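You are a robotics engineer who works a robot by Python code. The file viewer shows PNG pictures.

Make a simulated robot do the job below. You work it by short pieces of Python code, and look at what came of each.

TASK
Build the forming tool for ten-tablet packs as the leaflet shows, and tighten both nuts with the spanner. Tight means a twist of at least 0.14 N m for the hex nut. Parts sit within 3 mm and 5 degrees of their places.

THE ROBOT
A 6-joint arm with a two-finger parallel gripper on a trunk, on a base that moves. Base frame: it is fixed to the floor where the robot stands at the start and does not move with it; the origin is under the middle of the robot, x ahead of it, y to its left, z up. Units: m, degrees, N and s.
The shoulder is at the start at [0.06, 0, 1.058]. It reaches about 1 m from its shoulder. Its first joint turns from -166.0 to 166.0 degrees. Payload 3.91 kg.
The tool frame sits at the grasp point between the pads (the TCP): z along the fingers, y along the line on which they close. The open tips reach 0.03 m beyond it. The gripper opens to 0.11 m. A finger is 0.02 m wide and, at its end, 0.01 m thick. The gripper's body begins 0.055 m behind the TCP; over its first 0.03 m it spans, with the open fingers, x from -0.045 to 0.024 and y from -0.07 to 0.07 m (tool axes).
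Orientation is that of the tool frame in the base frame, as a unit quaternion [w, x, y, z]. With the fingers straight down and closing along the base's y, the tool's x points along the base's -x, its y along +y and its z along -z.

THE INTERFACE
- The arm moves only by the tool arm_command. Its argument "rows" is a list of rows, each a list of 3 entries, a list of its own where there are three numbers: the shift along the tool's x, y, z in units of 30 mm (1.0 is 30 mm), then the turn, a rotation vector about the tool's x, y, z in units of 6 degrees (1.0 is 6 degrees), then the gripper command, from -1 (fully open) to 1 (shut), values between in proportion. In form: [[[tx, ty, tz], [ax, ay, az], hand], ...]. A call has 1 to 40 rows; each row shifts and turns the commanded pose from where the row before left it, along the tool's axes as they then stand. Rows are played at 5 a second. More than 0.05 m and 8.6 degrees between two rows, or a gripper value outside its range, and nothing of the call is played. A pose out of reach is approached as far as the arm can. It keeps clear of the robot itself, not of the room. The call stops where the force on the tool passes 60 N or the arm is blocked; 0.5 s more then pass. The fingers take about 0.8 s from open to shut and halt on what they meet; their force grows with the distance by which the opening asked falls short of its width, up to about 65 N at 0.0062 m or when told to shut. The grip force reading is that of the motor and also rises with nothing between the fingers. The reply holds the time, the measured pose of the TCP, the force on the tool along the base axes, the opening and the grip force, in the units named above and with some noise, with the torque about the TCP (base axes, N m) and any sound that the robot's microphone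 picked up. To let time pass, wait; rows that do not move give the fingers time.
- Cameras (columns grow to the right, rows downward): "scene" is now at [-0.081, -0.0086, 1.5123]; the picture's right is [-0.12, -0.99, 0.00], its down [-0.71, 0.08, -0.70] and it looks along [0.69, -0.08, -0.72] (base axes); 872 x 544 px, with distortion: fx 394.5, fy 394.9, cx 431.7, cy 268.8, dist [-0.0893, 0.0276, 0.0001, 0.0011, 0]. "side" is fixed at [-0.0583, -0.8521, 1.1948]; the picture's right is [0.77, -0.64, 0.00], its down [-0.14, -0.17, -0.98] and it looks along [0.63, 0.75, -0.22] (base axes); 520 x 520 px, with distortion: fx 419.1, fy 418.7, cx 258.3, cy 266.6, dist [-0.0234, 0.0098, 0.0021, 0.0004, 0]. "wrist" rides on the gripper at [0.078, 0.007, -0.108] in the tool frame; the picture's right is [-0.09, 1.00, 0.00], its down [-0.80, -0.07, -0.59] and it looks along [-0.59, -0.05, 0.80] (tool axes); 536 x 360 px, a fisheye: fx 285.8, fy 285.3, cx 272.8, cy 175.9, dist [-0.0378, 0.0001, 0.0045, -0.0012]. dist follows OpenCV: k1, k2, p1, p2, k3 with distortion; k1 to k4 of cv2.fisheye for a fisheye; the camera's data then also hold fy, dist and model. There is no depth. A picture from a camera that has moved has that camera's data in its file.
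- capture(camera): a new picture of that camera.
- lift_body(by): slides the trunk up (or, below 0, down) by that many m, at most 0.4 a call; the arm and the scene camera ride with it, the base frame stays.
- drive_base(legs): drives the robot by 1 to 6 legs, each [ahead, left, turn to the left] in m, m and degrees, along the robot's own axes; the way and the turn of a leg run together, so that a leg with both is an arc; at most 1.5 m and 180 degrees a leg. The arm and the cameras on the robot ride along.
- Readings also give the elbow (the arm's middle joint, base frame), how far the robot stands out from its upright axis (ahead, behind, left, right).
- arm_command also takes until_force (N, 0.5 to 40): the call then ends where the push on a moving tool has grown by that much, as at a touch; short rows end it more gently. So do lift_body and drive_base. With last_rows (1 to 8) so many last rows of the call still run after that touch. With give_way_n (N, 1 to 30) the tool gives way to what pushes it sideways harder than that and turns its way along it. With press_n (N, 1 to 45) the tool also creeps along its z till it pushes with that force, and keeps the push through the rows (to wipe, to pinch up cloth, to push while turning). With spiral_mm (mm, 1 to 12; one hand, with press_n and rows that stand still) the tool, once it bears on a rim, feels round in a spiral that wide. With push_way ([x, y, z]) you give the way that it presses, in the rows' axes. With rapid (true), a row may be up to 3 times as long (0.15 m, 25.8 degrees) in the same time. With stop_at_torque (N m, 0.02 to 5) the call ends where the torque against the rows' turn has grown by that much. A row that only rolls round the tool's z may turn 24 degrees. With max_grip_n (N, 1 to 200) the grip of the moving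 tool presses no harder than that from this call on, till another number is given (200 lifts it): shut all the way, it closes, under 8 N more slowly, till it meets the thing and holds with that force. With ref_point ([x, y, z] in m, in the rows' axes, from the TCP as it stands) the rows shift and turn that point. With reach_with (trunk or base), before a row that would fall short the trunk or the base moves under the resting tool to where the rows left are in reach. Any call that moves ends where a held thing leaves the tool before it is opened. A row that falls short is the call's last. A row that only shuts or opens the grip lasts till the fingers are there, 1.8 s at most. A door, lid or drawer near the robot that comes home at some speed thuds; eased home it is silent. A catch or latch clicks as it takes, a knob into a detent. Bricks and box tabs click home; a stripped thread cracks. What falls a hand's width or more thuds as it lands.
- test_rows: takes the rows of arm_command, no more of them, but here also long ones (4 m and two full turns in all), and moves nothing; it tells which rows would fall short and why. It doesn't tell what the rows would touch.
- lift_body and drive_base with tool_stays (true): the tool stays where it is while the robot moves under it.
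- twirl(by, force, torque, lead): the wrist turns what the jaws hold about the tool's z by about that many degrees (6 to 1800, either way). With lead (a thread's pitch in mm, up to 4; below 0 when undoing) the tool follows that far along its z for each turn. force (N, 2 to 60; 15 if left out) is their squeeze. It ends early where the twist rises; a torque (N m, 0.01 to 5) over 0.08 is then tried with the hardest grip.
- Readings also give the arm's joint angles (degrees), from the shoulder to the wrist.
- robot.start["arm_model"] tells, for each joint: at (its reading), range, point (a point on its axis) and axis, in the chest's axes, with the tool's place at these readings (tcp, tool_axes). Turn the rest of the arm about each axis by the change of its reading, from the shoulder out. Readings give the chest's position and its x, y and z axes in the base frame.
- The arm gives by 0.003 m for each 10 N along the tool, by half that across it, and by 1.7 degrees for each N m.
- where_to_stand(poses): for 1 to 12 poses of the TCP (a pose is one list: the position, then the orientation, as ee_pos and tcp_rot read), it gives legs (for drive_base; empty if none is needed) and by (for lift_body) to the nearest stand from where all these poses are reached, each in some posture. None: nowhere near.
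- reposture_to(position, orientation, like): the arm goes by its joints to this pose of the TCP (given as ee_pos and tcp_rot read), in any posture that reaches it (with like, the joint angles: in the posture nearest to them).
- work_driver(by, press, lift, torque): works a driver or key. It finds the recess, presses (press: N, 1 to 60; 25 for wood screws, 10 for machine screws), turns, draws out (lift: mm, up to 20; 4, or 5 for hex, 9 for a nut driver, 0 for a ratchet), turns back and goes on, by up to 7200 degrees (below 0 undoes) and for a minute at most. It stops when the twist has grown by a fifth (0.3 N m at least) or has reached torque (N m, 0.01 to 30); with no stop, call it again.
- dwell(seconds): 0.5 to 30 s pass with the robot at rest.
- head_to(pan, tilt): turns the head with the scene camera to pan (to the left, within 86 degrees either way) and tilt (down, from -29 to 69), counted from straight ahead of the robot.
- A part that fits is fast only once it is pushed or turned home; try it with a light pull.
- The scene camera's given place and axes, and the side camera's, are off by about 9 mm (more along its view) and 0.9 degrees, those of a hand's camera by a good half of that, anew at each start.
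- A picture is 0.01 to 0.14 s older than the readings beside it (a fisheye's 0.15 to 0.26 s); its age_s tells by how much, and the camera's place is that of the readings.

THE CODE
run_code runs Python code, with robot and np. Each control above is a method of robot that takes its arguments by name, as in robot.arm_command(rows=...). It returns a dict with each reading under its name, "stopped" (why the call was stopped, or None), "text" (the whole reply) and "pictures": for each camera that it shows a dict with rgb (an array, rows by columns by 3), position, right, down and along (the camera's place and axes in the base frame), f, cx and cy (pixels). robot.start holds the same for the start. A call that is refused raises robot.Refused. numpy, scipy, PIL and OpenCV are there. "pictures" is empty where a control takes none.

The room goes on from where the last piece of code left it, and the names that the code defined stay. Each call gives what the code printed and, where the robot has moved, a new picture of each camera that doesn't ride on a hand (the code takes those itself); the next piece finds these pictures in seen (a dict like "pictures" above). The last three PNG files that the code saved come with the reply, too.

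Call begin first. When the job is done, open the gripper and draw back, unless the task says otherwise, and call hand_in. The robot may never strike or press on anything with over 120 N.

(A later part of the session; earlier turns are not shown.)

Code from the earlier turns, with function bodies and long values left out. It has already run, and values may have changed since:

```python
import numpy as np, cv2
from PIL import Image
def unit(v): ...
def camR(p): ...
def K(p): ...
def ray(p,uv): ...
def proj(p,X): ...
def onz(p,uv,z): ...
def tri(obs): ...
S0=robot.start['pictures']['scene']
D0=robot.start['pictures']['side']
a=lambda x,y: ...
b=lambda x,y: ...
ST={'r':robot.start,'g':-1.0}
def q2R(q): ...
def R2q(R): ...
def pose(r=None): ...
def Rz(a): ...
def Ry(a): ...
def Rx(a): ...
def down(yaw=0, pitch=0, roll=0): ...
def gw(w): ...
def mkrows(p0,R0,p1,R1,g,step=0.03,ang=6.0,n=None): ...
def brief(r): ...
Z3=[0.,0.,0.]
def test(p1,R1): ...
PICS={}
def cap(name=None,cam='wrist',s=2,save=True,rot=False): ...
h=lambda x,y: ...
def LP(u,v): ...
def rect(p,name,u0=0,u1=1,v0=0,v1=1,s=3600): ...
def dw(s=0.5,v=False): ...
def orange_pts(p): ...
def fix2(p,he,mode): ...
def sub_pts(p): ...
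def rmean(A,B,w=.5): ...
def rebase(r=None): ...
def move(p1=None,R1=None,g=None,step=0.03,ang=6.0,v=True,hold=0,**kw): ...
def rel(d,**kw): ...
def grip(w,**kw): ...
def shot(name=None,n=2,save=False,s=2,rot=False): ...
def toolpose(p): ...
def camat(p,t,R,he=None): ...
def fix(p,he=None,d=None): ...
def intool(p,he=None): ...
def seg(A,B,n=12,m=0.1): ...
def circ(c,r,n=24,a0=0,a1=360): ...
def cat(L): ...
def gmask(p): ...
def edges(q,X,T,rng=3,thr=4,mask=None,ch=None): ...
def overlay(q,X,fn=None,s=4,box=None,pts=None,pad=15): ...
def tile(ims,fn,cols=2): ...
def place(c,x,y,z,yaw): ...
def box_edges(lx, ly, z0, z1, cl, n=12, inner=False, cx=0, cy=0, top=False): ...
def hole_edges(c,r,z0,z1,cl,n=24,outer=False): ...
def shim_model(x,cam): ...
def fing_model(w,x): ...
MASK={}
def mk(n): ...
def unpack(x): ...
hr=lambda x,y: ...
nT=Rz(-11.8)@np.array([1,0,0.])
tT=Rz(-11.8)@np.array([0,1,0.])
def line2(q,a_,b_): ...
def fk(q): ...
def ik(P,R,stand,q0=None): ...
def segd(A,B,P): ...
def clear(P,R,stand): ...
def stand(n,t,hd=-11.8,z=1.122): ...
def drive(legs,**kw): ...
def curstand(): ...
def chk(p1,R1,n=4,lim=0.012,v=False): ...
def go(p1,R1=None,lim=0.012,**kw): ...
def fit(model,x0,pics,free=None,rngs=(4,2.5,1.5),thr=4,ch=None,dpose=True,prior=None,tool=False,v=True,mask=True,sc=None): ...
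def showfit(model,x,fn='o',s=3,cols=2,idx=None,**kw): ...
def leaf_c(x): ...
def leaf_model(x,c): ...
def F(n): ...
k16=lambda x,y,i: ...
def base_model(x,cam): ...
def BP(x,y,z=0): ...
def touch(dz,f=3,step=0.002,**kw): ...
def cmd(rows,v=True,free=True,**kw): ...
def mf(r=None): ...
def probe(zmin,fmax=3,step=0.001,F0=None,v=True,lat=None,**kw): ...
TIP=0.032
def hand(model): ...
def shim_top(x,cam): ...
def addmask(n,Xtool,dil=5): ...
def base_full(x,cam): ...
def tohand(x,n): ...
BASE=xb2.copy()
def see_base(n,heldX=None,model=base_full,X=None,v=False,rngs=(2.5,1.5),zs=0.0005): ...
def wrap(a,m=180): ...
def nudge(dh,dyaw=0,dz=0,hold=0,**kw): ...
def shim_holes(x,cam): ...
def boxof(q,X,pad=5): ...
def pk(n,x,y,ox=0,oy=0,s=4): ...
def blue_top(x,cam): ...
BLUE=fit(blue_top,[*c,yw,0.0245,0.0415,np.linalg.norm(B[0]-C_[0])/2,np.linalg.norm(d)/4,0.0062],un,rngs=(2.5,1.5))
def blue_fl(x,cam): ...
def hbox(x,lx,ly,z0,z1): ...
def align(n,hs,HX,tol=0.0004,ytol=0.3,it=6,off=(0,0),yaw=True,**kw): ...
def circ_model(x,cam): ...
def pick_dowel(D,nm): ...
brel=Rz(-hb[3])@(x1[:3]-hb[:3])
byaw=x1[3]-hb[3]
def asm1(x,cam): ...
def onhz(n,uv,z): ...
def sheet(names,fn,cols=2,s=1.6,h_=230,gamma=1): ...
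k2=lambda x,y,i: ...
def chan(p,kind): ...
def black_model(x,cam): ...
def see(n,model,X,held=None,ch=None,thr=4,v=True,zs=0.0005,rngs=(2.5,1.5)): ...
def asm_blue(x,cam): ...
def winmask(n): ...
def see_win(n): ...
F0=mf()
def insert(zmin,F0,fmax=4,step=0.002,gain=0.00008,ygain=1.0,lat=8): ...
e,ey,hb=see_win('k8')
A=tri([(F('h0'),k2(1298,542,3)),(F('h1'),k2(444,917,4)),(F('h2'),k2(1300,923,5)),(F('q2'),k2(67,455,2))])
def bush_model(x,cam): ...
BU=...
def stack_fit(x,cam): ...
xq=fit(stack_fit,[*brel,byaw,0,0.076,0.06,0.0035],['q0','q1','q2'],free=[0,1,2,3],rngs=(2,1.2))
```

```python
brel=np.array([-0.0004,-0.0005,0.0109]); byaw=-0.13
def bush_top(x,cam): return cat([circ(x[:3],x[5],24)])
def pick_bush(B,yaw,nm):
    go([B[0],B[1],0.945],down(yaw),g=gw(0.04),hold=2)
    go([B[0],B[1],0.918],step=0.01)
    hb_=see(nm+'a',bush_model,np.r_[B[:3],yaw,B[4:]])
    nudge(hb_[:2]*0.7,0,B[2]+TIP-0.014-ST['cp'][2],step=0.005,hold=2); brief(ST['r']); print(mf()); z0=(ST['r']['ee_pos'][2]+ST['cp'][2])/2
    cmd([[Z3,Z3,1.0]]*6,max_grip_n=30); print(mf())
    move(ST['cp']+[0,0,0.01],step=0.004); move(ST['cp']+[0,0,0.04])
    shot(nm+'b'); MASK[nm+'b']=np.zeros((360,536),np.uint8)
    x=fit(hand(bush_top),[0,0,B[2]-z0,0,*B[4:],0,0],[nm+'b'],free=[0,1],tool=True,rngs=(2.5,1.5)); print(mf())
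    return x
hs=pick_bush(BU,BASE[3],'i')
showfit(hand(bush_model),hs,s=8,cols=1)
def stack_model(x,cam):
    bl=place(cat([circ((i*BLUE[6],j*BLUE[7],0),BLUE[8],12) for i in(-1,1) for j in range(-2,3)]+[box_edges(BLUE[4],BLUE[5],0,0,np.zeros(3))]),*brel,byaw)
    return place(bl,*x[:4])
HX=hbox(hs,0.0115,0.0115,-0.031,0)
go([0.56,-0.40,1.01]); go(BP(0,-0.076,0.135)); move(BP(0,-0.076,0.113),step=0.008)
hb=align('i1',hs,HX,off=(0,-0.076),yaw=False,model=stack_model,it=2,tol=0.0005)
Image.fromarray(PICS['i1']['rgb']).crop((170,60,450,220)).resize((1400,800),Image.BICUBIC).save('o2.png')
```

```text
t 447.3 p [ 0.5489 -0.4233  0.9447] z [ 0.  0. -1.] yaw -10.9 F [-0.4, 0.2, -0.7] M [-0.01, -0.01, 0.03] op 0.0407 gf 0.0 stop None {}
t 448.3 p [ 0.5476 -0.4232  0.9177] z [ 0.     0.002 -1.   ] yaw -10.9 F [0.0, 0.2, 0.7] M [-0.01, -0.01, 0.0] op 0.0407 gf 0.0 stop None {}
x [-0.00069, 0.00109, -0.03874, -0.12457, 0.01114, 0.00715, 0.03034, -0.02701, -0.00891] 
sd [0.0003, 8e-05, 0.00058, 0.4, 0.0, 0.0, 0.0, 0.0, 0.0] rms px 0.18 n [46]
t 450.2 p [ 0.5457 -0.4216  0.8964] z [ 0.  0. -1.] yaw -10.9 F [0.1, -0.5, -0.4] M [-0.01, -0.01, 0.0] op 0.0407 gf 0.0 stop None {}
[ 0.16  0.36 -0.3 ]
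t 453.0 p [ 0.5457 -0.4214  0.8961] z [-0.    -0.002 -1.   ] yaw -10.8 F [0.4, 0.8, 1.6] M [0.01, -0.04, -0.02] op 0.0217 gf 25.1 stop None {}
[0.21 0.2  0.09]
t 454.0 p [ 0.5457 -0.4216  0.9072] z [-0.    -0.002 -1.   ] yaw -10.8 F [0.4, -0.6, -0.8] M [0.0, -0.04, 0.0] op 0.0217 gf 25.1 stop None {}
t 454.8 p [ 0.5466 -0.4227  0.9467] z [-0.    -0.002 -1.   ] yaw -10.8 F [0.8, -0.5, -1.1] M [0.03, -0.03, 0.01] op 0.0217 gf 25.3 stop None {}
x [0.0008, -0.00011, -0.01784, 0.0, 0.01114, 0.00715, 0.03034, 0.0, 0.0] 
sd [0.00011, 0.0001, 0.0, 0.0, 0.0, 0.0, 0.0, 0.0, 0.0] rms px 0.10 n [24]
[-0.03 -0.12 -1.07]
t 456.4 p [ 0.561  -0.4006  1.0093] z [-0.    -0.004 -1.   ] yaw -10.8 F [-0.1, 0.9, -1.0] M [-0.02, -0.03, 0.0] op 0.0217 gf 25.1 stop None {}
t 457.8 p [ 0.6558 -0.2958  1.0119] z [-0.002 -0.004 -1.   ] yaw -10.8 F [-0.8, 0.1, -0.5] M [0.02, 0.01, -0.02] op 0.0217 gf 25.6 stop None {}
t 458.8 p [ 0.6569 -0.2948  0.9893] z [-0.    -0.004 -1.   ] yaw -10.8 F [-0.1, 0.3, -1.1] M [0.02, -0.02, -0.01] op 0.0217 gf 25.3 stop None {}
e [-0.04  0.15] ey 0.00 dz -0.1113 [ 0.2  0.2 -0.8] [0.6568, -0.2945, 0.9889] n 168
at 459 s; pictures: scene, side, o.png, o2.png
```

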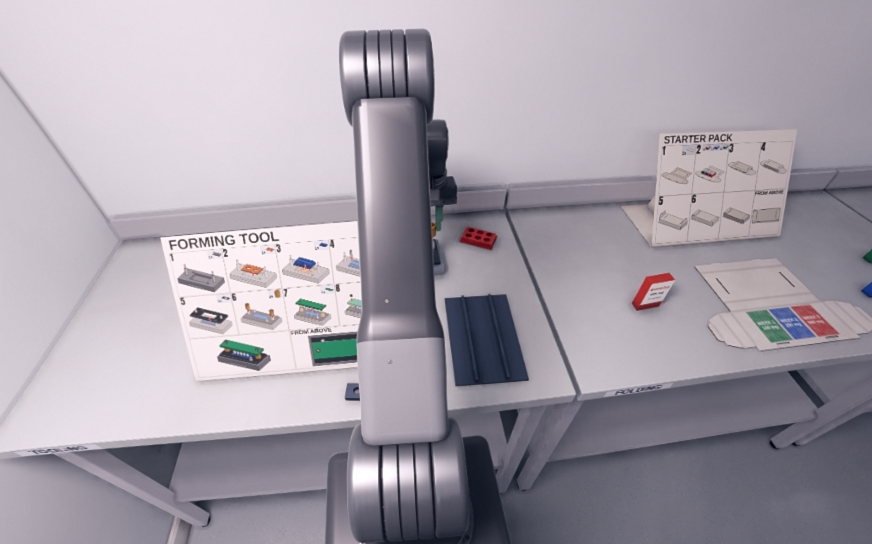

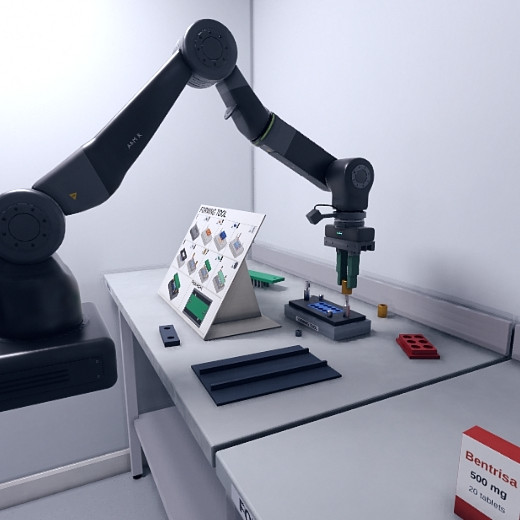

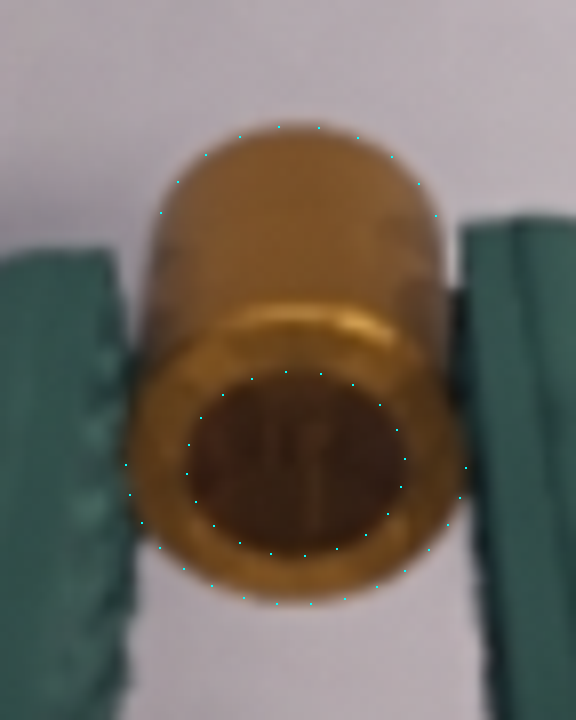

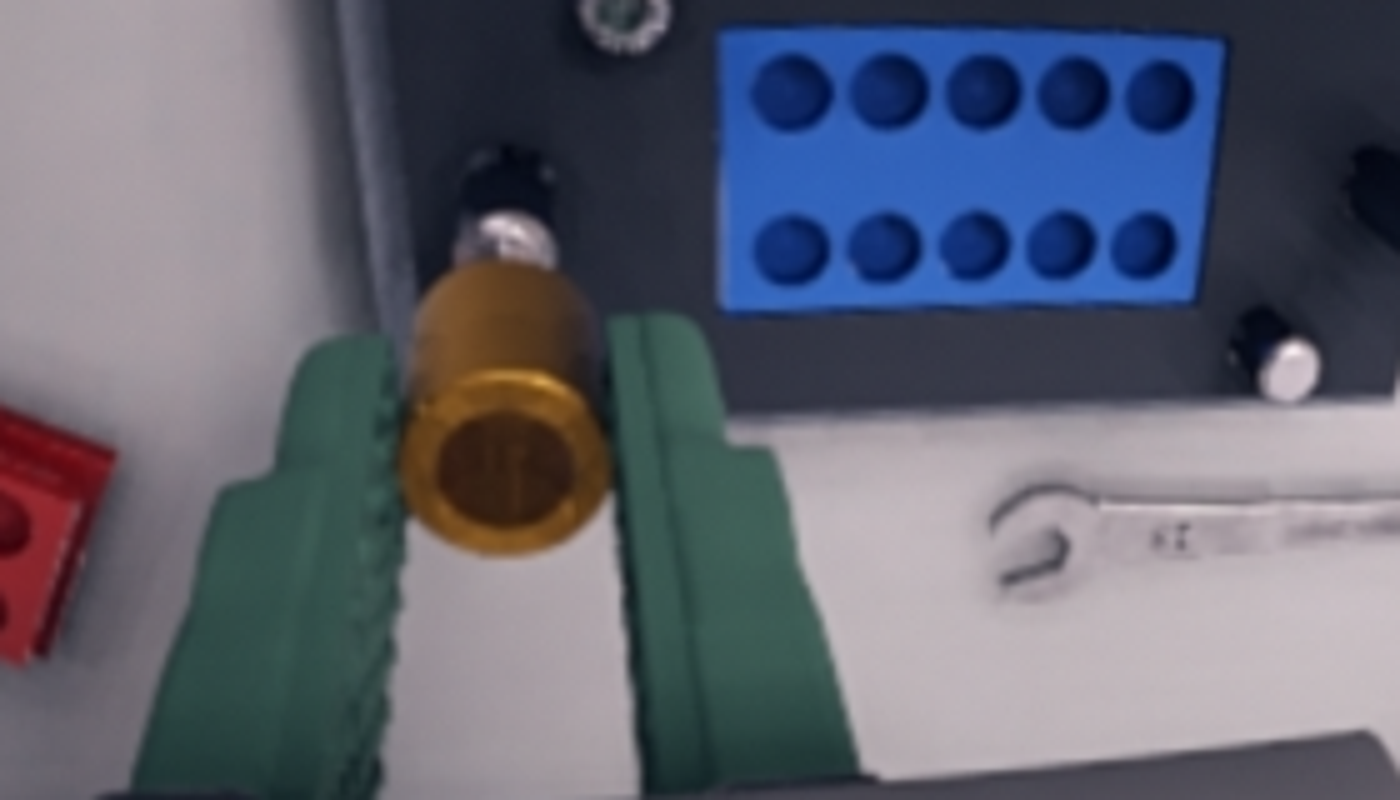

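```python
def put_bush(nm,side):
    dw(1);F0=mf();print(F0)
    insert(BASE[2]+0.045+0.0303-hs[2],F0,step=0.005)
    hb=align(nm,hs,HX,off=(0,side*0.076),yaw=False,model=stack_model,it=2,tol=0.0006)
    insert(0.928,F0,step=0.0025)
    return F0
F0=put_bush('i2',-1)
```

```text
[ 0.2   0.21 -0.66]
cz 0.9854 [0.6565, -0.2948, 0.9857] [-0.3 -0.6 -0. ] [0.01, 0.0, -0.01] 0.0217  
cz 0.9804 [0.6565, -0.2944, 0.9807] [-0.4 -0.4 -0.2] [-0.02, -0.02, 0.01] 0.0217  
cz 0.9754 [0.6557, -0.2938, 0.9752] [-0.3  0.1  0.1] [0.0, 0.0, 0.01] 0.0217  
cz 0.9706 [0.656, -0.2951, 0.9713] [0.  0.1 0.2] [0.06, 0.02, 0.02] 0.0217  
e [-0.34  0.61] ey 0.00 dz -0.0920 [-0.3 -0.2 -0.5] [0.6561, -0.2951, 0.9714] n 168
e [-0.32  0.62] ey 0.00 dz -0.0920 [-0.  -0.2 -0.6] [0.6561, -0.2952, 0.9714] n 168
not within tol
cz 0.9682 [0.6572, -0.2948, 0.9676] [-0.1  0.2 -0.2] [0.03, 0.02, 0.0] 0.0217  
cz 0.9657 [0.6571, -0.2953, 0.9652] [-0.1 -0.3 -0.2] [-0.02, -0.02, -0.01] 0.0217  
cz 0.9632 [0.6571, -0.2951, 0.9632] [-0.4 -0.2  0.5] [0.01, 0.02, -0.03] 0.0217  
cz 0.9607 [0.656, -0.296, 0.9589] [-0.4  0.2 -0.3] [0.04, 0.01, 0.02] 0.0217  
cz 0.9582 [0.6571, -0.2946, 0.9571] [-0.7 -0.8 -0. ] [0.01, -0.01, 0.02] 0.0217  
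cz 0.9557 [0.6571, -0.2948, 0.9555] [-0.   0.1 -0.1] [0.03, 0.01, -0.01] 0.0217  
cz 0.9532 [0.658, -0.2946, 0.9521] [-0.2 -0.1  0. ] [-0.01, 0.01, 0.01] 0.0217  
cz 0.9507 [0.657, -0.2939, 0.9514] [-1.1 -1.8  0.6] [-0.05, 0.03, 0.03] 0.0217  
cz 0.9482 [0.6576, -0.2961, 0.9482] [-0.2 -0.6 -0.1] [-0.01, -0.01, 0.0] 0.0217  
cz 0.9457 [0.6583, -0.2959, 0.9454] [-0.3  0.  -0. ] [-0.02, -0.02, 0.02] 0.0217  
cz 0.9432 [0.6566, -0.2957, 0.9434] [-0.2 -0.4 -0.1] [-0.02, -0.02, 0.0] 0.0217  
cz 0.9407 [0.657, -0.2968, 0.9408] [-1.8  0.5  0.5] [0.04, 0.04, 0.0] 0.0217  
cz 0.9382 [0.6561, -0.2963, 0.9375] [-0.9  0.3  0. ] [0.01, -0.01, 0.01] 0.0217  
cz 0.9357 [0.6577, -0.2949, 0.9359] [-0.3  0.1  2.5] [0.03, -0.03, -0.02] 0.0217  
cz 0.9332 [0.6577, -0.295, 0.9358] [-0.9  0.4  7.3] [0.04, 0.0, 0.01] 0.0217
at 479 s; pictures: scene, side
```

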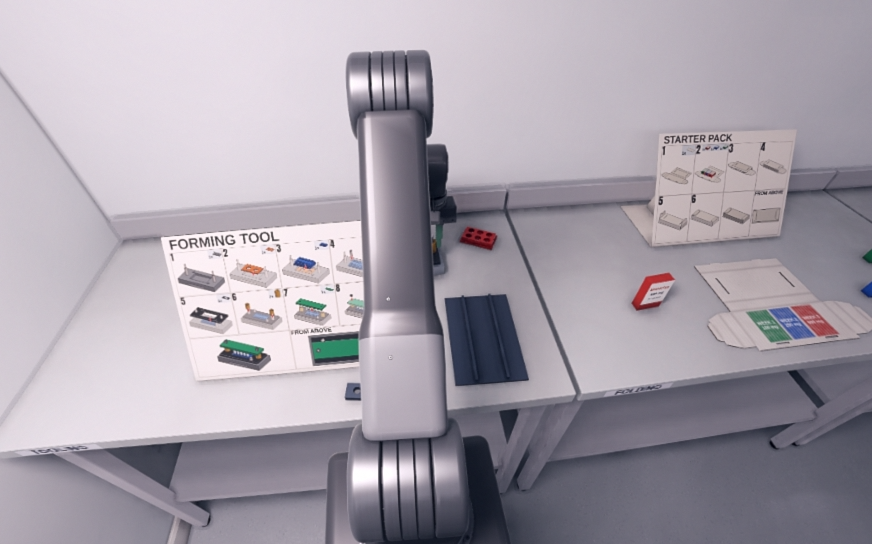

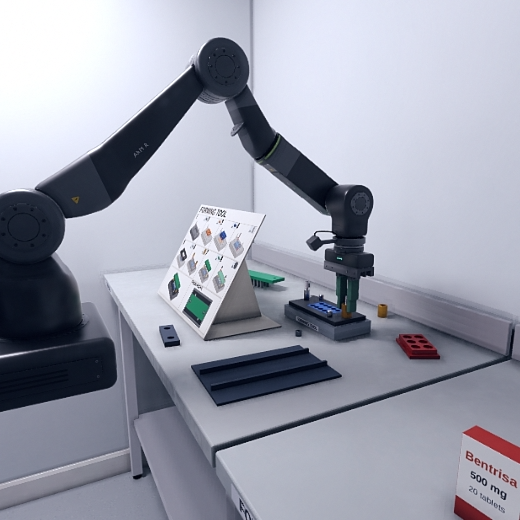

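```python
move(ST['cp']+[0,0,0.0022],hold=2,free=False); print(mf())
cmd([[Z3,Z3,gw(0.032)]]*4,max_grip_n=200)
move(ST['cp']+[0,0,0.04],step=0.008); move(ST['cp']+[0,0,0.025],g=gw(0.11))
go([0.78,-0.28,1.0]); shot('j0',save=True)
go([0.78,-0.28,1.0],down(78)); shot('j1',save=True)
go([0.78,-0.28,1.0],down(-11))
A=tri([(F('q0'),k2(165,156,0)),(F('b5'),k16(161,717,2)),(F('b7'),k16(575,1461,4)),(F('b8'),k16(1550,1298,5)),(F('b2'),h(524,325))]); print(A)
B2=fit(bush_model,[*A[0],*BU[3:]],['j0','j1','q0','b7','b8','b2'],free=[0,1,2],rngs=(2.5,1.5))
print(np.dot(B2[:3],nT))
```

```text
t 479.3 p [ 0.6577 -0.295   0.9358] z [-0.    -0.002 -1.   ] yaw -10.8 F [-0.4, 0.5, 3.0] M [0.02, 0.02, -0.04] op 0.0217 gf 24.8 stop None {}
[-0.84  0.57  2.39]
t 480.5 p [ 0.6582 -0.2961  0.9347] z [-0.002 -0.002 -1.   ] yaw -10.8 F [-0.8, 0.1, 0.5] M [0.01, 0.02, 0.0] op 0.032 gf 0.0 stop None {}
t 482.0 p [ 0.6575 -0.2954  0.976 ] z [-0.    -0.002 -1.   ] yaw -10.8 F [0.1, -0.4, 0.1] M [0.0, 0.01, 0.01] op 0.032 gf 0.1 stop None {}
t 483.2 p [ 0.6557 -0.295   1.    ] z [-0.002 -0.002 -1.   ] yaw -10.8 F [-0.2, -0.4, 0.4] M [-0.03, -0.02, -0.01] op 0.1098 gf 0.0 stop None {}
t 484.6 p [ 0.7803 -0.2794  0.9988] z [-0.004 -0.004 -1.   ] yaw -10.7 F [-0.7, 0.0, -0.7] M [0.0, -0.01, -0.02] op 0.1098 gf 0.1 stop None {}
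t 488.4 p [ 0.7798 -0.2806  1.001 ] z [ 0.002  0.001 -1.   ] yaw 77.8 F [-0.4, -0.7, 0.0] M [-0.01, 0.01, 0.01] op 0.1098 gf 0.0 stop None {}
t 492.2 p [ 0.7813 -0.2808  1.0019] z [ 0.004 -0.    -1.   ] yaw -11.5 F [0.4, 0.4, 0.4] M [0.02, -0.02, -0.03] op 0.1098 gf 0.1 stop None {}
(array([ 0.8238, -0.2791,  0.8739]), [array([-0.8, -0.1]), array([0. , 0.2]), array([-0.7,  0.3]), array([-0.1, -0.5]), array([ 0.4, -0.3])])
x [0.82233, -0.27905, 0.87762, 0.0, 0.01114, 0.00715, 0.03034] 
sd [0.00045, 0.00024, 0.0005, 0.0, 0.0, 0.0, 0.0] rms px 0.18 n [46, 46, 46, 46, 46, 46]
0.8620184342791382
at 492 s; pictures: scene, side, j0.png, j1.png
```

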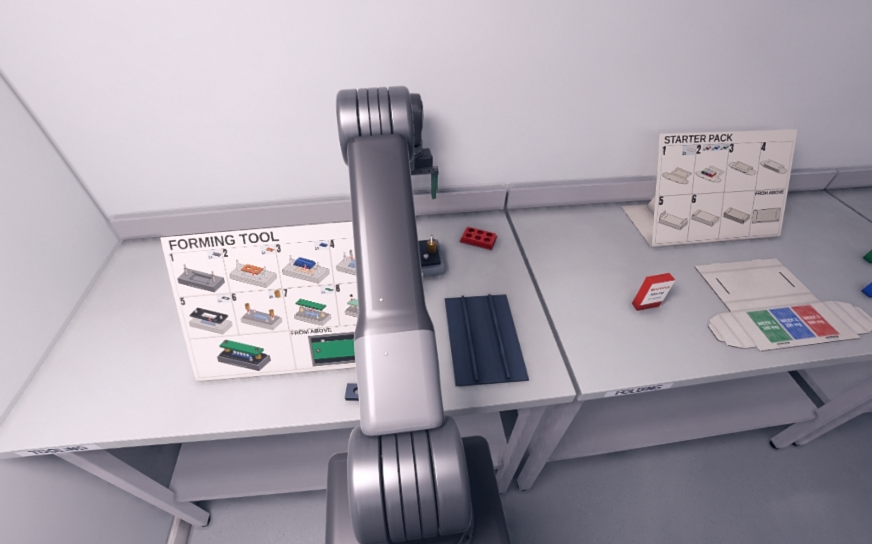

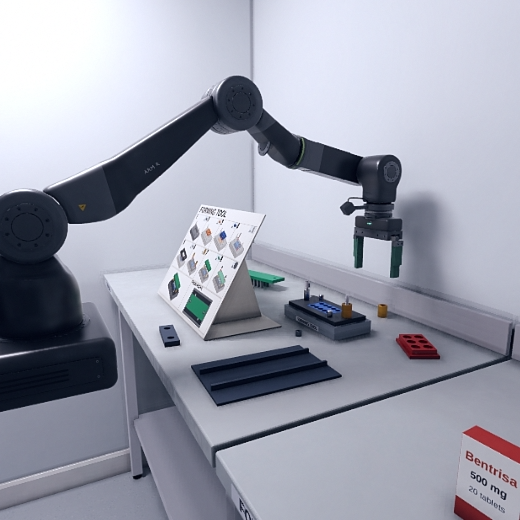

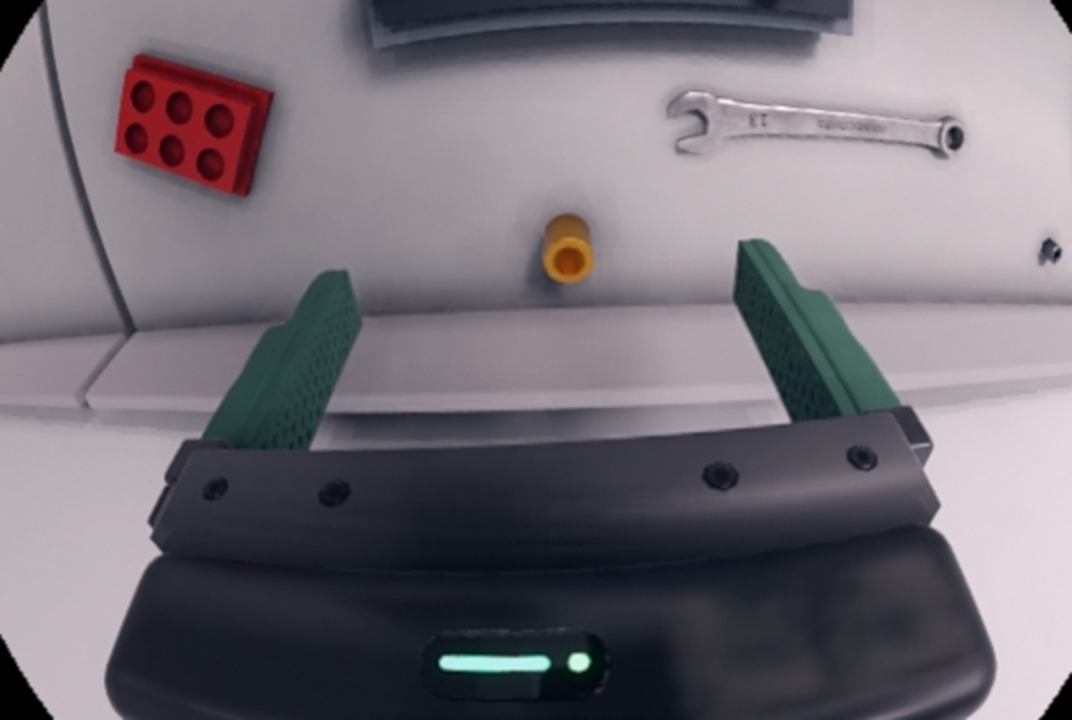

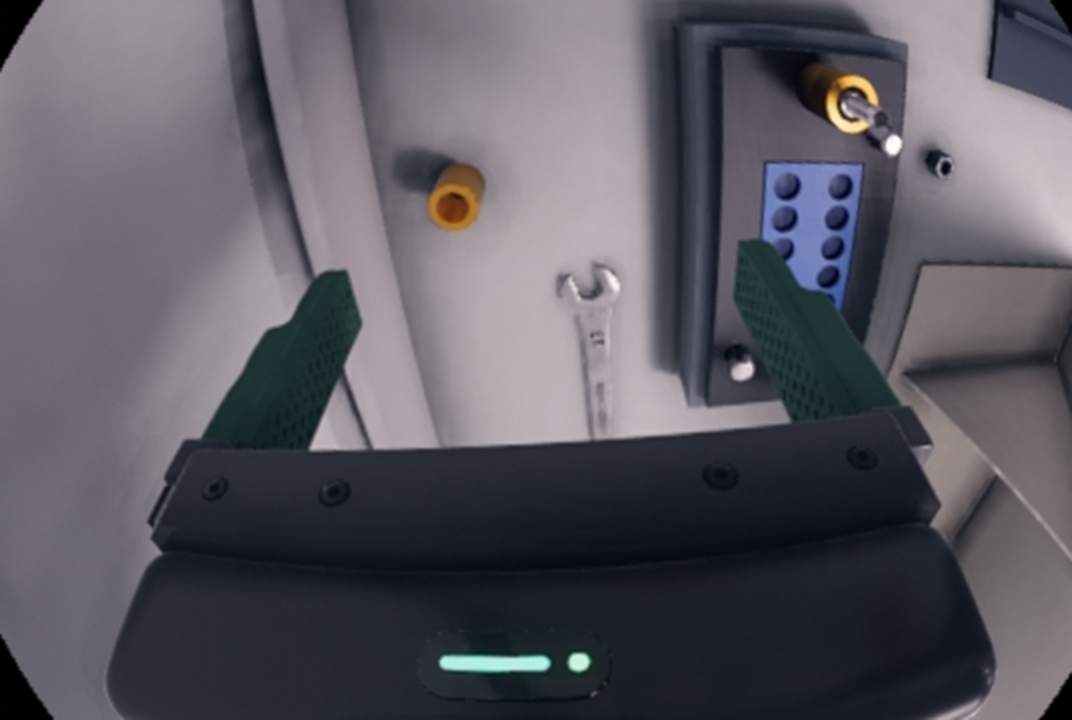

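```python
def nline(obs):
    A=[];b_=[]
    for q,uv in obs:
        d=ray(q,uv); k=(d@nT)/d[2]; A.append([1,-k]); b_.append(q['position']@nT-k*q['position'][2])
    return np.linalg.lstsq(np.array(A),np.array(b_),rcond=None)[0]
print('bottom',nline([(F('j0'),h(560,308)),(F('j1'),h(378,200))]),onz(F('j0'),h(560,308),0.8485)@nT,onz(F('j1'),h(378,200),0.8485)@nT)
print('top front',nline([(F('j0'),h(560,391)),(F('j1'),h(305,200))]))
print('top back',nline([(F('j0'),h(560,408)),(F('j1'),h(289,200))]))
print('wall shadow edge',nline([(F('j0'),h(560,432)),(F('j1'),h(258,200))]))
P=[B2[0],B2[1],B2[2]+0.018]
print(clear(P,down(-11),curstand())); print(clear([B2[0],B2[1],0.99],down(-11),curstand()))
test([B2[0],B2[1],0.945],down(-11)); test(P,down(-11))
```

```text
bottom [0.9032 0.8513] 0.904896512969189 0.9041459620100067
top front [0.9154 0.9048]
top back [0.9175 0.9144]
wall shadow edge [0.929  0.9184]
{'q': array([-1., 82.,  0., 21.,  0., 77.,  0.]), 'err': np.float64(0.0), 'fore': np.float64(0.026), 'wrist': np.float64(0.256), 'cam': np.float64(0.216), 'body': np.float64(0.283)}
{'q': array([-1., 76.,  0., 19.,  0., 85.,  0.]), 'err': np.float64(0.0), 'fore': np.float64(0.067), 'wrist': np.float64(0.256), 'cam': np.float64(0.193), 'body': np.float64(0.273)}
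every row is in reach
every row is in reach
at 492 s; pictures: scene, side
```

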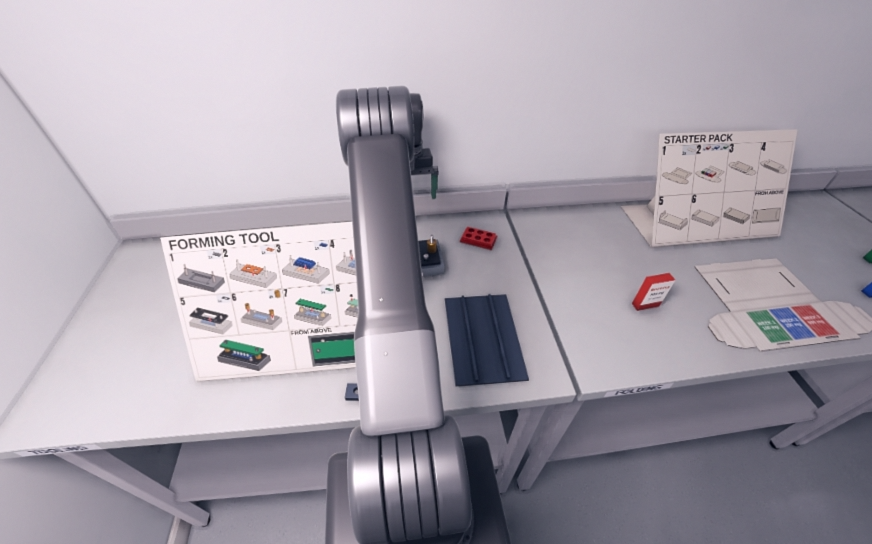

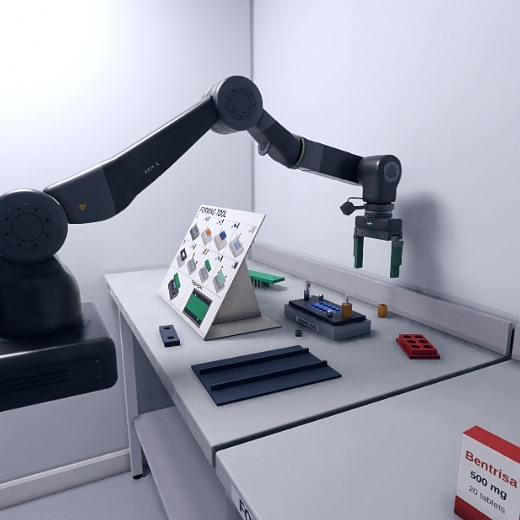

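```python
Image.fromarray(PICS['v2']['rgb']).crop((400,0,536,260)).resize((544,1040),Image.BICUBIC).save('o.png')
def vline(obs):
    A=[];b_=[]
    for q,uv in obs:
        d=ray(q,uv); nn=unit([-d[1],d[0]]); A.append(nn); b_.append(nn@q['position'][:2])
    x=np.linalg.lstsq(np.array(A),np.array(b_),rcond=None)[0]; return x,x@nT[:2],x@tT[:2],np.array(A)@x-b_
print(vline([(S0,(178,100)),(D0,(252.5,120))]))
print(vline([(F('b6'),k16(866,1122,3)),(D0,(252.5,120))]))
print('rail end',tri([(F('v2'),h(930,372)),(F('b6'),k16(912,1020,3)),(S0,(215,183))]))
# the bench's back corner, same error as the corner line
sc=seen['scene']; print(vline([(sc,(40,130)),(D0,(252.5,120))]))
```

```text
(array([1.1349, 0.6071]), np.float64(0.9867741825908091), np.float64(0.8263688838291179), array([0., 0.]))
(array([1.0261, 0.4741]), np.float64(0.9074963558635522), np.float64(0.6739030102265547), array([ 0., -0.]))
rail end (array([1.0596, 0.5648, 0.8314]), [array([-0.2, -2.6]), array([ 0.7, -1.8]), array([-1.4, -3.8])])
(array([1.1464, 0.6212]), np.float64(0.9951543739857626), np.float64(0.8424855365520026), array([ 0., -0.]))
at 492 s; pictures: o.png
```

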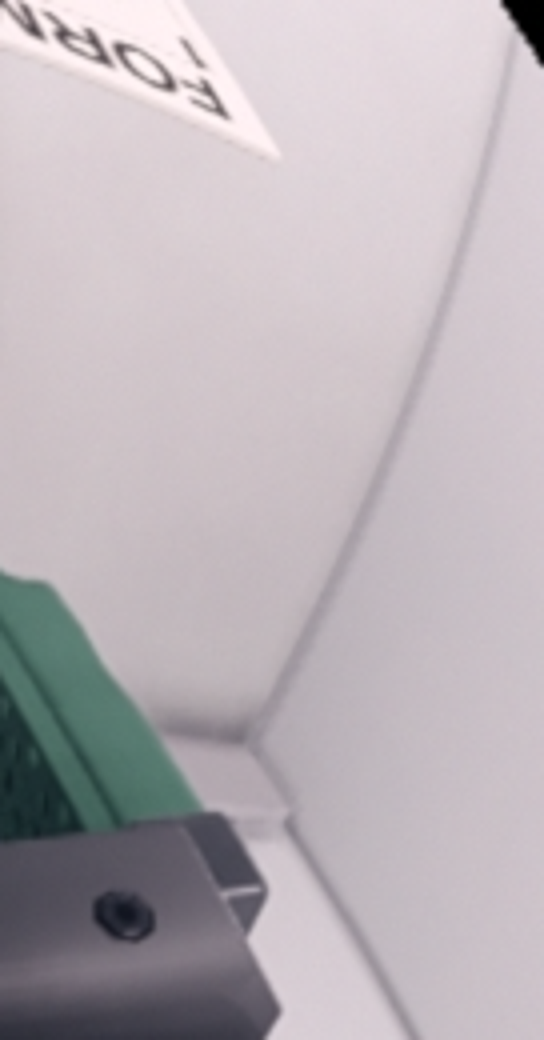

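```python
print(vline([(F('v2'),(492.5,237)),(D0,(252.5,120))]))
print(vline([(F('v2'),(492.5,237)),(F('b6'),k16(866,1122,3))]))
print(vline([(F('v2'),(492.5,237)),(S0,(178,100))]))
print(vline([(F('v2'),(492.5,237)),(F('L1'),(1578-1072,205))]))
Image.fromarray(PICS['L1']['rgb']).crop((400,80,536,260)).resize((544,720),Image.BICUBIC).save('o.png')
Image.fromarray(PICS['b6']['rgb']).crop((0,200,136,360)).resize((544,640),Image.BICUBIC).save('o2.png')
```

```text
(array([1.2037, 0.6912]), np.float64(1.0368984176243772), np.float64(0.9227670268981133), array([-0.,  0.]))
(array([1.0484, 0.527 ]), np.float64(0.9184607844684787), np.float64(0.7302087176200827), array([-0., -0.]))
(array([1.1143, 0.5967]), np.float64(0.968727170686268), np.float64(0.8119328291689304), array([0., 0.]))
(array([1.2502, 0.7404]), np.float64(1.0723462243014248), np.float64(0.9803987908861869), array([-0.,  0.]))
at 492 s; pictures: o.png, o2.png
```

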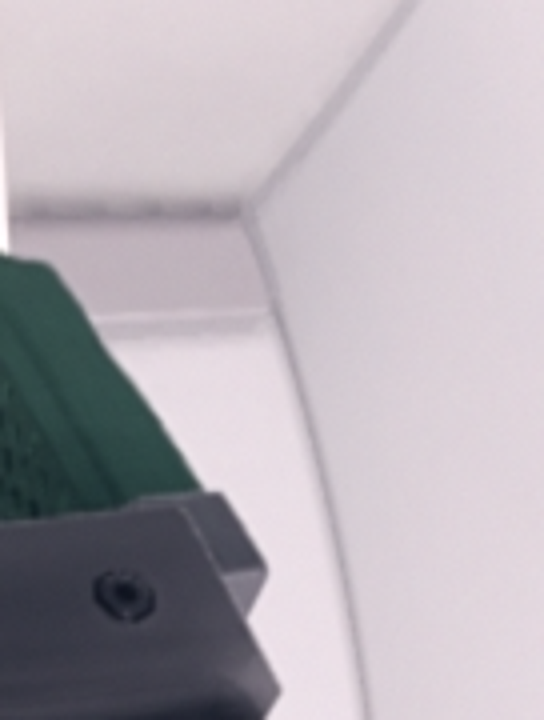

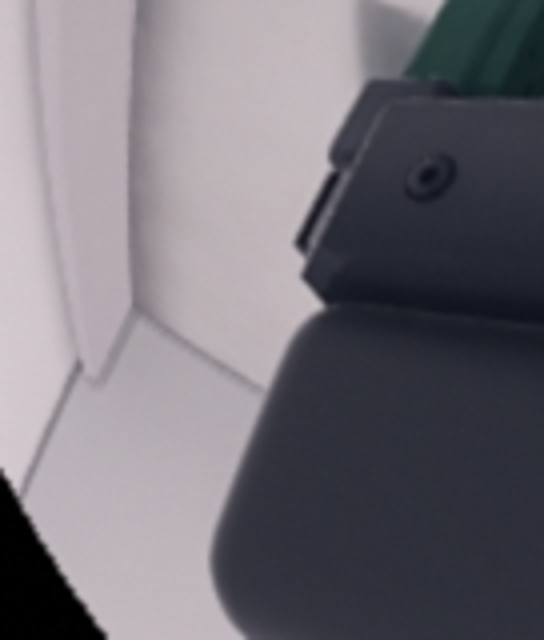

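```python
w_=vline([(F('v2'),(492.5,237)),(F('b6'),(10,312))]); print(w_)
if w_[1]>0.925:
    go([B2[0]-0.015,B2[1]+0.003,0.97],down(-11.5),g=gw(0.04)); r=move([B2[0],B2[1],0.96],until_force=5,step=0.005)
    if not r['stopped']:
        hs=pick_bush(B2,-11.5,'m'); showfit(hand(bush_model),hs,s=8,cols=1); print(ST['r']['text'])
```

```text
(array([1.0821, 0.5626]), np.float64(0.9441957732829095), np.float64(0.7720491850741469), array([-0., -0.]))
t 493.2 p [ 0.8057 -0.2752  0.9699] z [-0.002  0.002 -1.   ] yaw -11.4 F [-0.6, 0.0, -0.5] M [-0.02, 0.02, 0.0] op 0.0401 gf 0.1 stop None {}
t 494.4 p [ 0.8241 -0.2788  0.9593] z [-0.002  0.002 -1.   ] yaw -11.4 F [-0.3, 0.3, 0.4] M [-0.01, -0.05, -0.01] op 0.0401 gf 0.1 stop None {}
t 495.2 p [ 0.8236 -0.2788  0.9443] z [ 0.     0.002 -1.   ] yaw -11.4 F [0.4, -0.4, 0.2] M [0.01, 0.01, 0.0] op 0.0401 gf 0.0 stop None {}
t 496.2 p [ 0.8228 -0.2809  0.919 ] z [ 0.     0.002 -1.   ] yaw -11.4 F [0.3, 0.1, 0.2] M [0.01, 0.04, -0.01] op 0.0401 gf 0.0 stop None {}
x [-0.00227, 0.00049, -0.03886, -0.1279, 0.01114, 0.00715, 0.03034, -0.09453, -0.00649] 
sd [0.00035, 9e-05, 0.00068, 0.4, 0.0, 0.0, 0.0, 0.0, 0.0] rms px 0.38 n [45]
t 498.1 p [ 0.8225 -0.2796  0.8965] z [ 0.     0.002 -1.   ] yaw -11.4 F [0.5, 0.2, 0.1] M [-0.01, 0.03, -0.02] op 0.0401 gf 0.1 stop None {}
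[ 0.25 -0.18  0.23]
t 500.7 p [ 0.8223 -0.2792  0.8964] z [ 0.     0.002 -1.   ] yaw -11.4 F [-0.1, 0.5, -0.4] M [0.05, 0.0, 0.04] op 0.0216 gf 25.3 stop None {}
[-0.21 -0.1   0.04]
t 501.7 p [ 0.8217 -0.2778  0.904 ] z [-0.002  0.002 -1.   ] yaw -11.4 F [0.1, 1.0, -0.8] M [0.03, -0.01, 0.03] op 0.0216 gf 25.0 stop None {}
t 502.6 p [ 0.8219 -0.2797  0.9446] z [ 0.     0.002 -1.   ] yaw -11.4 F [0.4, -0.3, -0.2] M [0.02, -0.03, -0.02] op 0.0216 gf 25.6 stop None {}
x [0.0004, -0.00023, -0.01848, 0.0, 0.01114, 0.00715, 0.03034, 0.0, 0.0] 
sd [0.00017, 0.00019, 0.0, 0.0, 0.0, 0.0, 0.0, 0.0, 0.0] rms px 0.11 n [24]
[-0.45  0.23 -0.5 ]
time_s: 503.1
ee_pos: [0.8218, -0.2796, 0.9444]
tcp_rot: [0.0, 0.099, 0.995, 0.001]
force: [-0.3, -0.2, -0.2]
mean force: [-0.45, 0.23, -0.5]
moment: [-0.02, -0.01, -0.01]
opening: 0.0216
gripper_force: 25.2
joint angles: [-0.7, 78.1, 0.0, 21.0, 0.1, 80.6, 0.2]
elbow: [0.4927, -0.149, 1.2592]
trunk travel left (down, up): [-0.536, 0.004]
robot x, y, heading: [0.026, -0.0584, -12.2]
stands out: [0.867, 0.28, 0.28, 0.28]
chest position: [0.0312, -0.057, 1.1217]
chest axes: [[0.9787, -0.2055, -0.0024], [0.2055, 0.9787, 0.0001], [0.0024, -0.0006, 1.0]]
head pan, tilt: [-6.7, 45.7]
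at 503 s; pictures: scene, side, o.png
```

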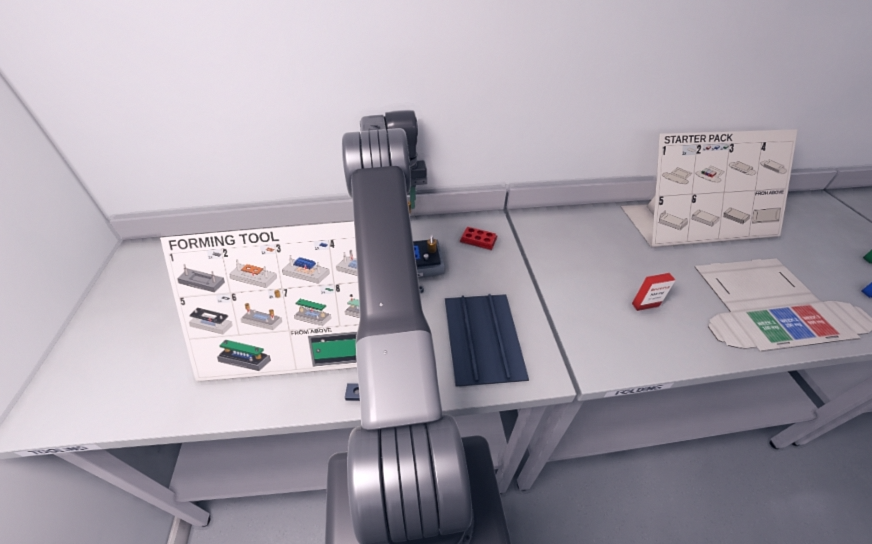

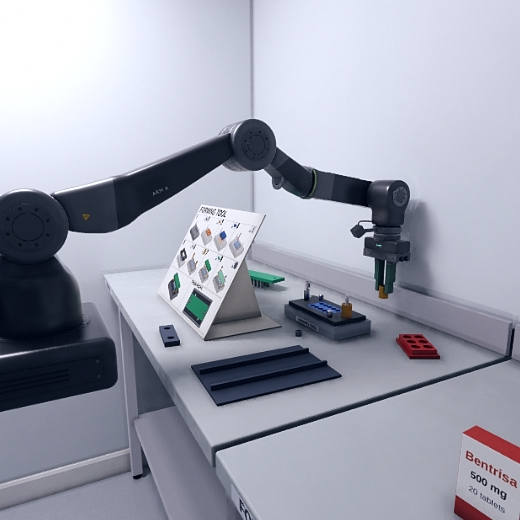

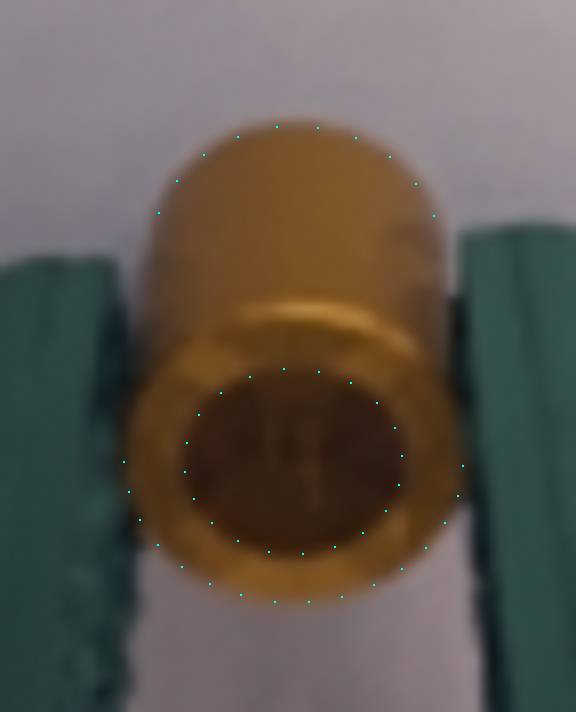

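```python
hs[:3]=[0.0002,-0.0001,-0.018]; HX=hbox(hs,0.0115,0.0115,-0.031,0)
go([0.79,-0.27,1.01]); go(BP(0.03,0.05,0.135),down(BASE[3]+25)); go(BP(0,0.076,0.135)); chk(BP(0,0.076,0.05),ST['cR'],v=True); move(BP(0,0.076,0.114),step=0.008)
hb=align('m1',hs,HX,off=(0,0.076),yaw=False,model=stack_model,it=2,tol=0.0005)
Image.fromarray(PICS['m1']['rgb']).crop((90,20,370,220)).resize((1120,800),Image.BICUBIC).save('o2.png')
F0=put_bush('m2',1)
```

```text
t 504.1 p [ 0.7904 -0.2692  1.0091] z [ 0.     0.002 -1.   ] yaw -11.4 F [-0.4, -0.3, -0.4] M [-0.03, -0.01, -0.03] op 0.0216 gf 25.1 stop None {}
t 505.6 p [ 0.7116 -0.1769  1.0102] z [ 0.  0. -1.] yaw 14.0 F [-0.7, -0.1, 0.1] M [-0.01, 0.0, -0.02] op 0.0216 gf 25.9 stop None {}
t 506.6 p [ 0.6858 -0.1469  1.0102] z [ 0.  0. -1.] yaw 13.9 F [-0.4, 0.1, -0.1] M [0.01, -0.03, -0.01] op 0.0216 gf 25.0 stop None {}
clear 0.032 [-11.  59.   0.  68.   0.  53. -15.]
t 507.5 p [ 0.6873 -0.1462  0.9907] z [ 0.  0. -1.] yaw 13.9 F [-0.4, 0.6, -0.1] M [-0.02, -0.04, 0.01] op 0.0216 gf 25.5 stop None {}
e [-1.3   0.32] ey 0.00 dz -0.1134 [-0.5  0.2 -0.4] [0.6872, -0.1461, 0.9909] n 168
e [-0.17  0.31] ey 0.00 dz -0.1135 [-0.2  0.1 -0.6] [0.6864, -0.1454, 0.991] n 168
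[-0.1  -0.1  -0.51]
cz 0.9864 [0.6876, -0.1454, 0.9862] [-0.2 -0.  -0.6] [-0.01, -0.01, 0.0] 0.0216  
cz 0.9814 [0.6868, -0.1462, 0.9799] [ 0.1 -0.  -0.2] [0.0, 0.02, 0.02] 0.0216  
cz 0.9764 [0.6853, -0.1453, 0.9762] [0.2 0.2 0. ] [-0.03, -0.01, 0.0] 0.0216  
cz 0.9714 [0.6846, -0.1444, 0.9722] [ 0.2  0.  -0.2] [0.01, 0.02, 0.01] 0.0216  
cz 0.9708 [0.685, -0.1444, 0.9699] [ 0.   0.  -0.3] [0.01, -0.02, 0.04] 0.0216  
e [ 0.8  -0.59] ey 0.00 dz -0.0933 [ 0.   0.2 -0.6] [0.685, -0.1444, 0.9699] n 168
e [-0.22 -0.47] ey 0.00 dz -0.0933 [ 0.3  0.2 -1. ] [0.6861, -0.1462, 0.9721] n 168
cz 0.9684 [0.6872, -0.1468, 0.9683] [-0.  -0.1 -0.3] [-0.01, -0.04, 0.03] 0.0216  
cz 0.9659 [0.6868, -0.1456, 0.966] [ 0.1 -0.  -0.2] [-0.01, 0.02, -0.03] 0.0216  
cz 0.9634 [0.6873, -0.1447, 0.962] [ 0.1  0.1 -0.3] [0.01, 0.0, -0.01] 0.0216  
cz 0.9609 [0.6865, -0.1459, 0.9606] [ 0.  -0.  -0.3] [0.02, -0.04, -0.01] 0.0216  
cz 0.9584 [0.6867, -0.1457, 0.959] [-0.  -0.6 -0.3] [-0.04, -0.02, -0.02] 0.0216  
cz 0.9559 [0.6873, -0.1457, 0.9559] [-0.1 -1.1  0.3] [-0.08, 0.02, -0.01] 0.0216  
cz 0.9534 [0.6872, -0.1466, 0.9525] [ 0.4 -0.5 -0.2] [-0.03, 0.04, 0.02] 0.0216  
cz 0.9509 [0.686, -0.1463, 0.9506] [ 0.1  0.2 -0. ] [-0.01, 0.0, -0.01] 0.0216  
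cz 0.9484 [0.6867, -0.1462, 0.9477] [0.  0.3 0.4] [-0.01, -0.02, -0.02] 0.0216  
cz 0.9459 [0.6864, -0.147, 0.9474] [-0.1  0.9 -0.1] [0.07, 0.0, -0.01] 0.0216  
cz 0.9434 [0.6872, -0.1467, 0.9451] [0.1 1.6 0.5] [0.05, -0.06, 0.0] 0.0216  
cz 0.9409 [0.6869, -0.1457, 0.9414] [ 0.2  0.2 -0.1] [0.05, -0.02, 0.02] 0.0216  
cz 0.9384 [0.6868, -0.1466, 0.9381] [0.7 1.6 0.3] [0.05, 0.0, -0.01] 0.0216  
cz 0.9359 [0.6872, -0.1469, 0.936] [0.6 1.6 0.1] [0.06, -0.01, -0.01] 0.0216  
cz 0.9334 [0.6871, -0.1468, 0.9356] [0.3 2.3 4.4] [0.05, -0.01, 0.03] 0.0216
at 530 s; pictures: scene, side, o2.png
```

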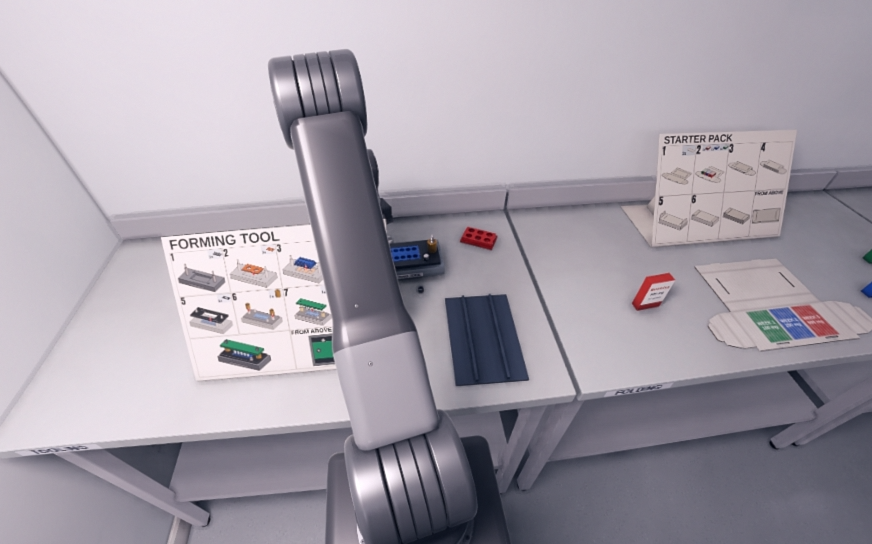

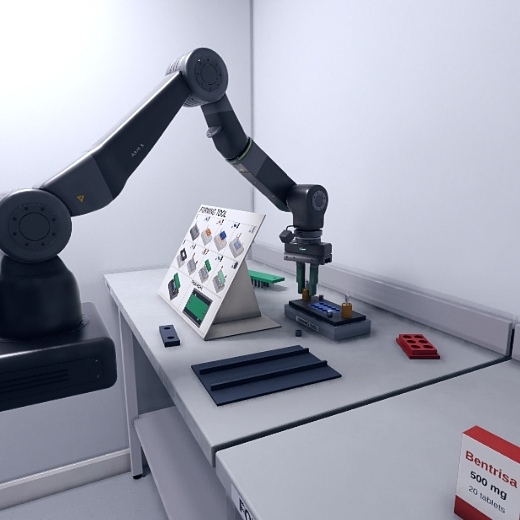

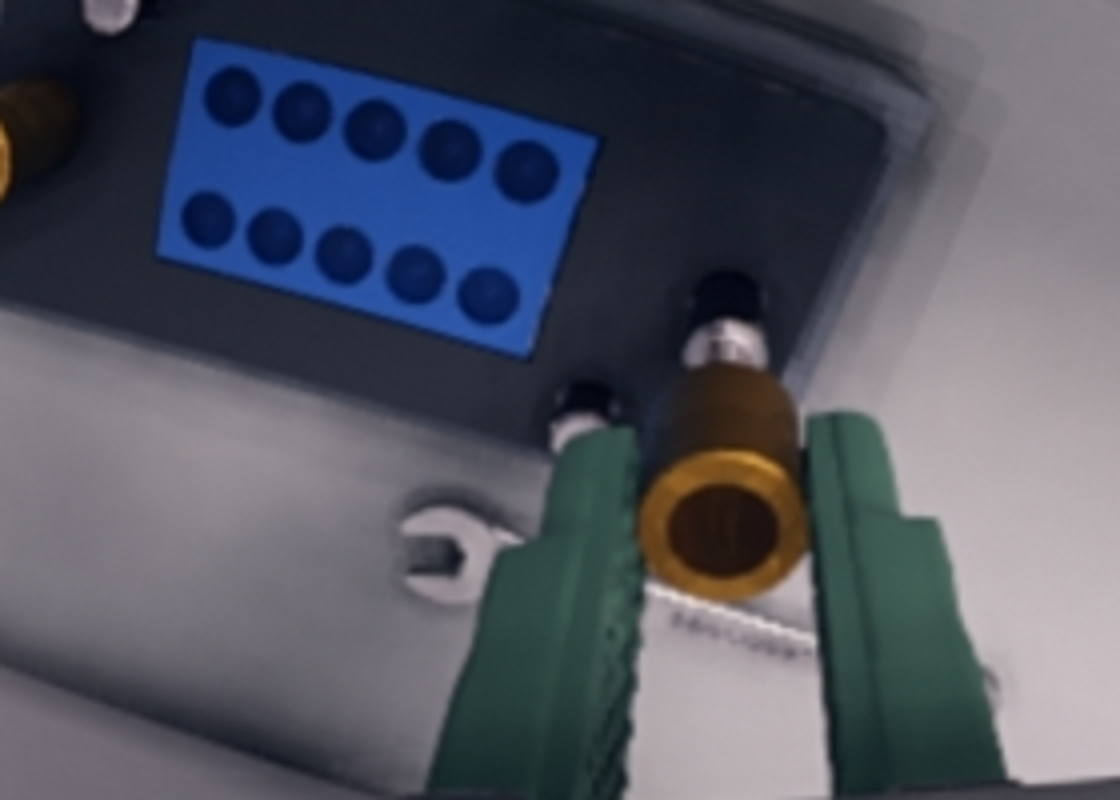

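```python
move(ST['cp']+[0,0,0.0018],hold=2,free=False); print(mf())
cmd([[Z3,Z3,gw(0.03)]]*4,max_grip_n=200)
move(ST['cp']+[0,0,0.04],step=0.008); go(ST['cp']+[0.01,0,0.025],g=gw(0.11))
go([0.72,-0.16,1.05],down(60)); go([0.70,-0.12,1.22],down(78))
drive([[0.0,0.26,0]])
c=curstand();print(c,np.dot(c[:2],nT[:2]),np.dot(c[:2],tT[:2]))
```

```text
t 530.7 p [ 0.6872 -0.1467  0.9356] z [ 0.  0. -1.] yaw 13.9 F [-0.2, -0.4, 0.2] M [-0.01, -0.03, -0.01] op 0.0216 gf 25.2 stop None {}
[-0.19  0.06  0.17]
t 531.9 p [ 0.6865 -0.1459  0.935 ] z [ 0.002  0.    -1.   ] yaw 13.9 F [-0.8, -0.1, 0.5] M [-0.03, -0.02, 0.01] op 0.0297 gf 0.1 stop None {}
t 533.4 p [ 0.6868 -0.1464  0.9745] z [ 0.004  0.    -1.   ] yaw 13.9 F [0.2, 0.3, -0.1] M [0.03, 0.0, -0.01] op 0.0297 gf 0.1 stop None {}
t 534.6 p [ 0.6961 -0.1459  0.9999] z [ 0.    -0.002 -1.   ] yaw 13.9 F [-0.6, 0.2, 0.5] M [0.0, 0.0, 0.01] op 0.1097 gf 0.1 stop None {}
t 536.5 p [ 0.7189 -0.1605  1.0497] z [-0.003  0.001 -1.   ] yaw 60.0 F [0.3, 0.4, -0.1] M [0.01, 0.01, -0.05] op 0.1097 gf 0.1 stop None {}
t 538.1 p [ 0.6996 -0.1174  1.2207] z [ 0.007 -0.005 -1.   ] yaw 77.7 F [-0.3, 0.0, -1.0] M [-0.01, 0.0, 0.01] op 0.1097 gf 0.1 stop None {}
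t 540.3 p [0.7519 0.1345 1.2203] z [ 0.004 -0.005 -1.   ] yaw 78.1 F [-0.3, 0.2, 0.3] M [-0.01, -0.03, -0.01] op 0.1097 gf 0.2 stop None {}
[0.0805, 0.2007, -11.9] [0.084, 0.1978, 1.121] -11.865050142442941 [-0.536, 0.004]
(0.084, 0.1978, np.float64(-11.865050142442941), 1.121) 0.041775541601675424 0.21079763785177172
at 540 s; pictures: scene, side
```

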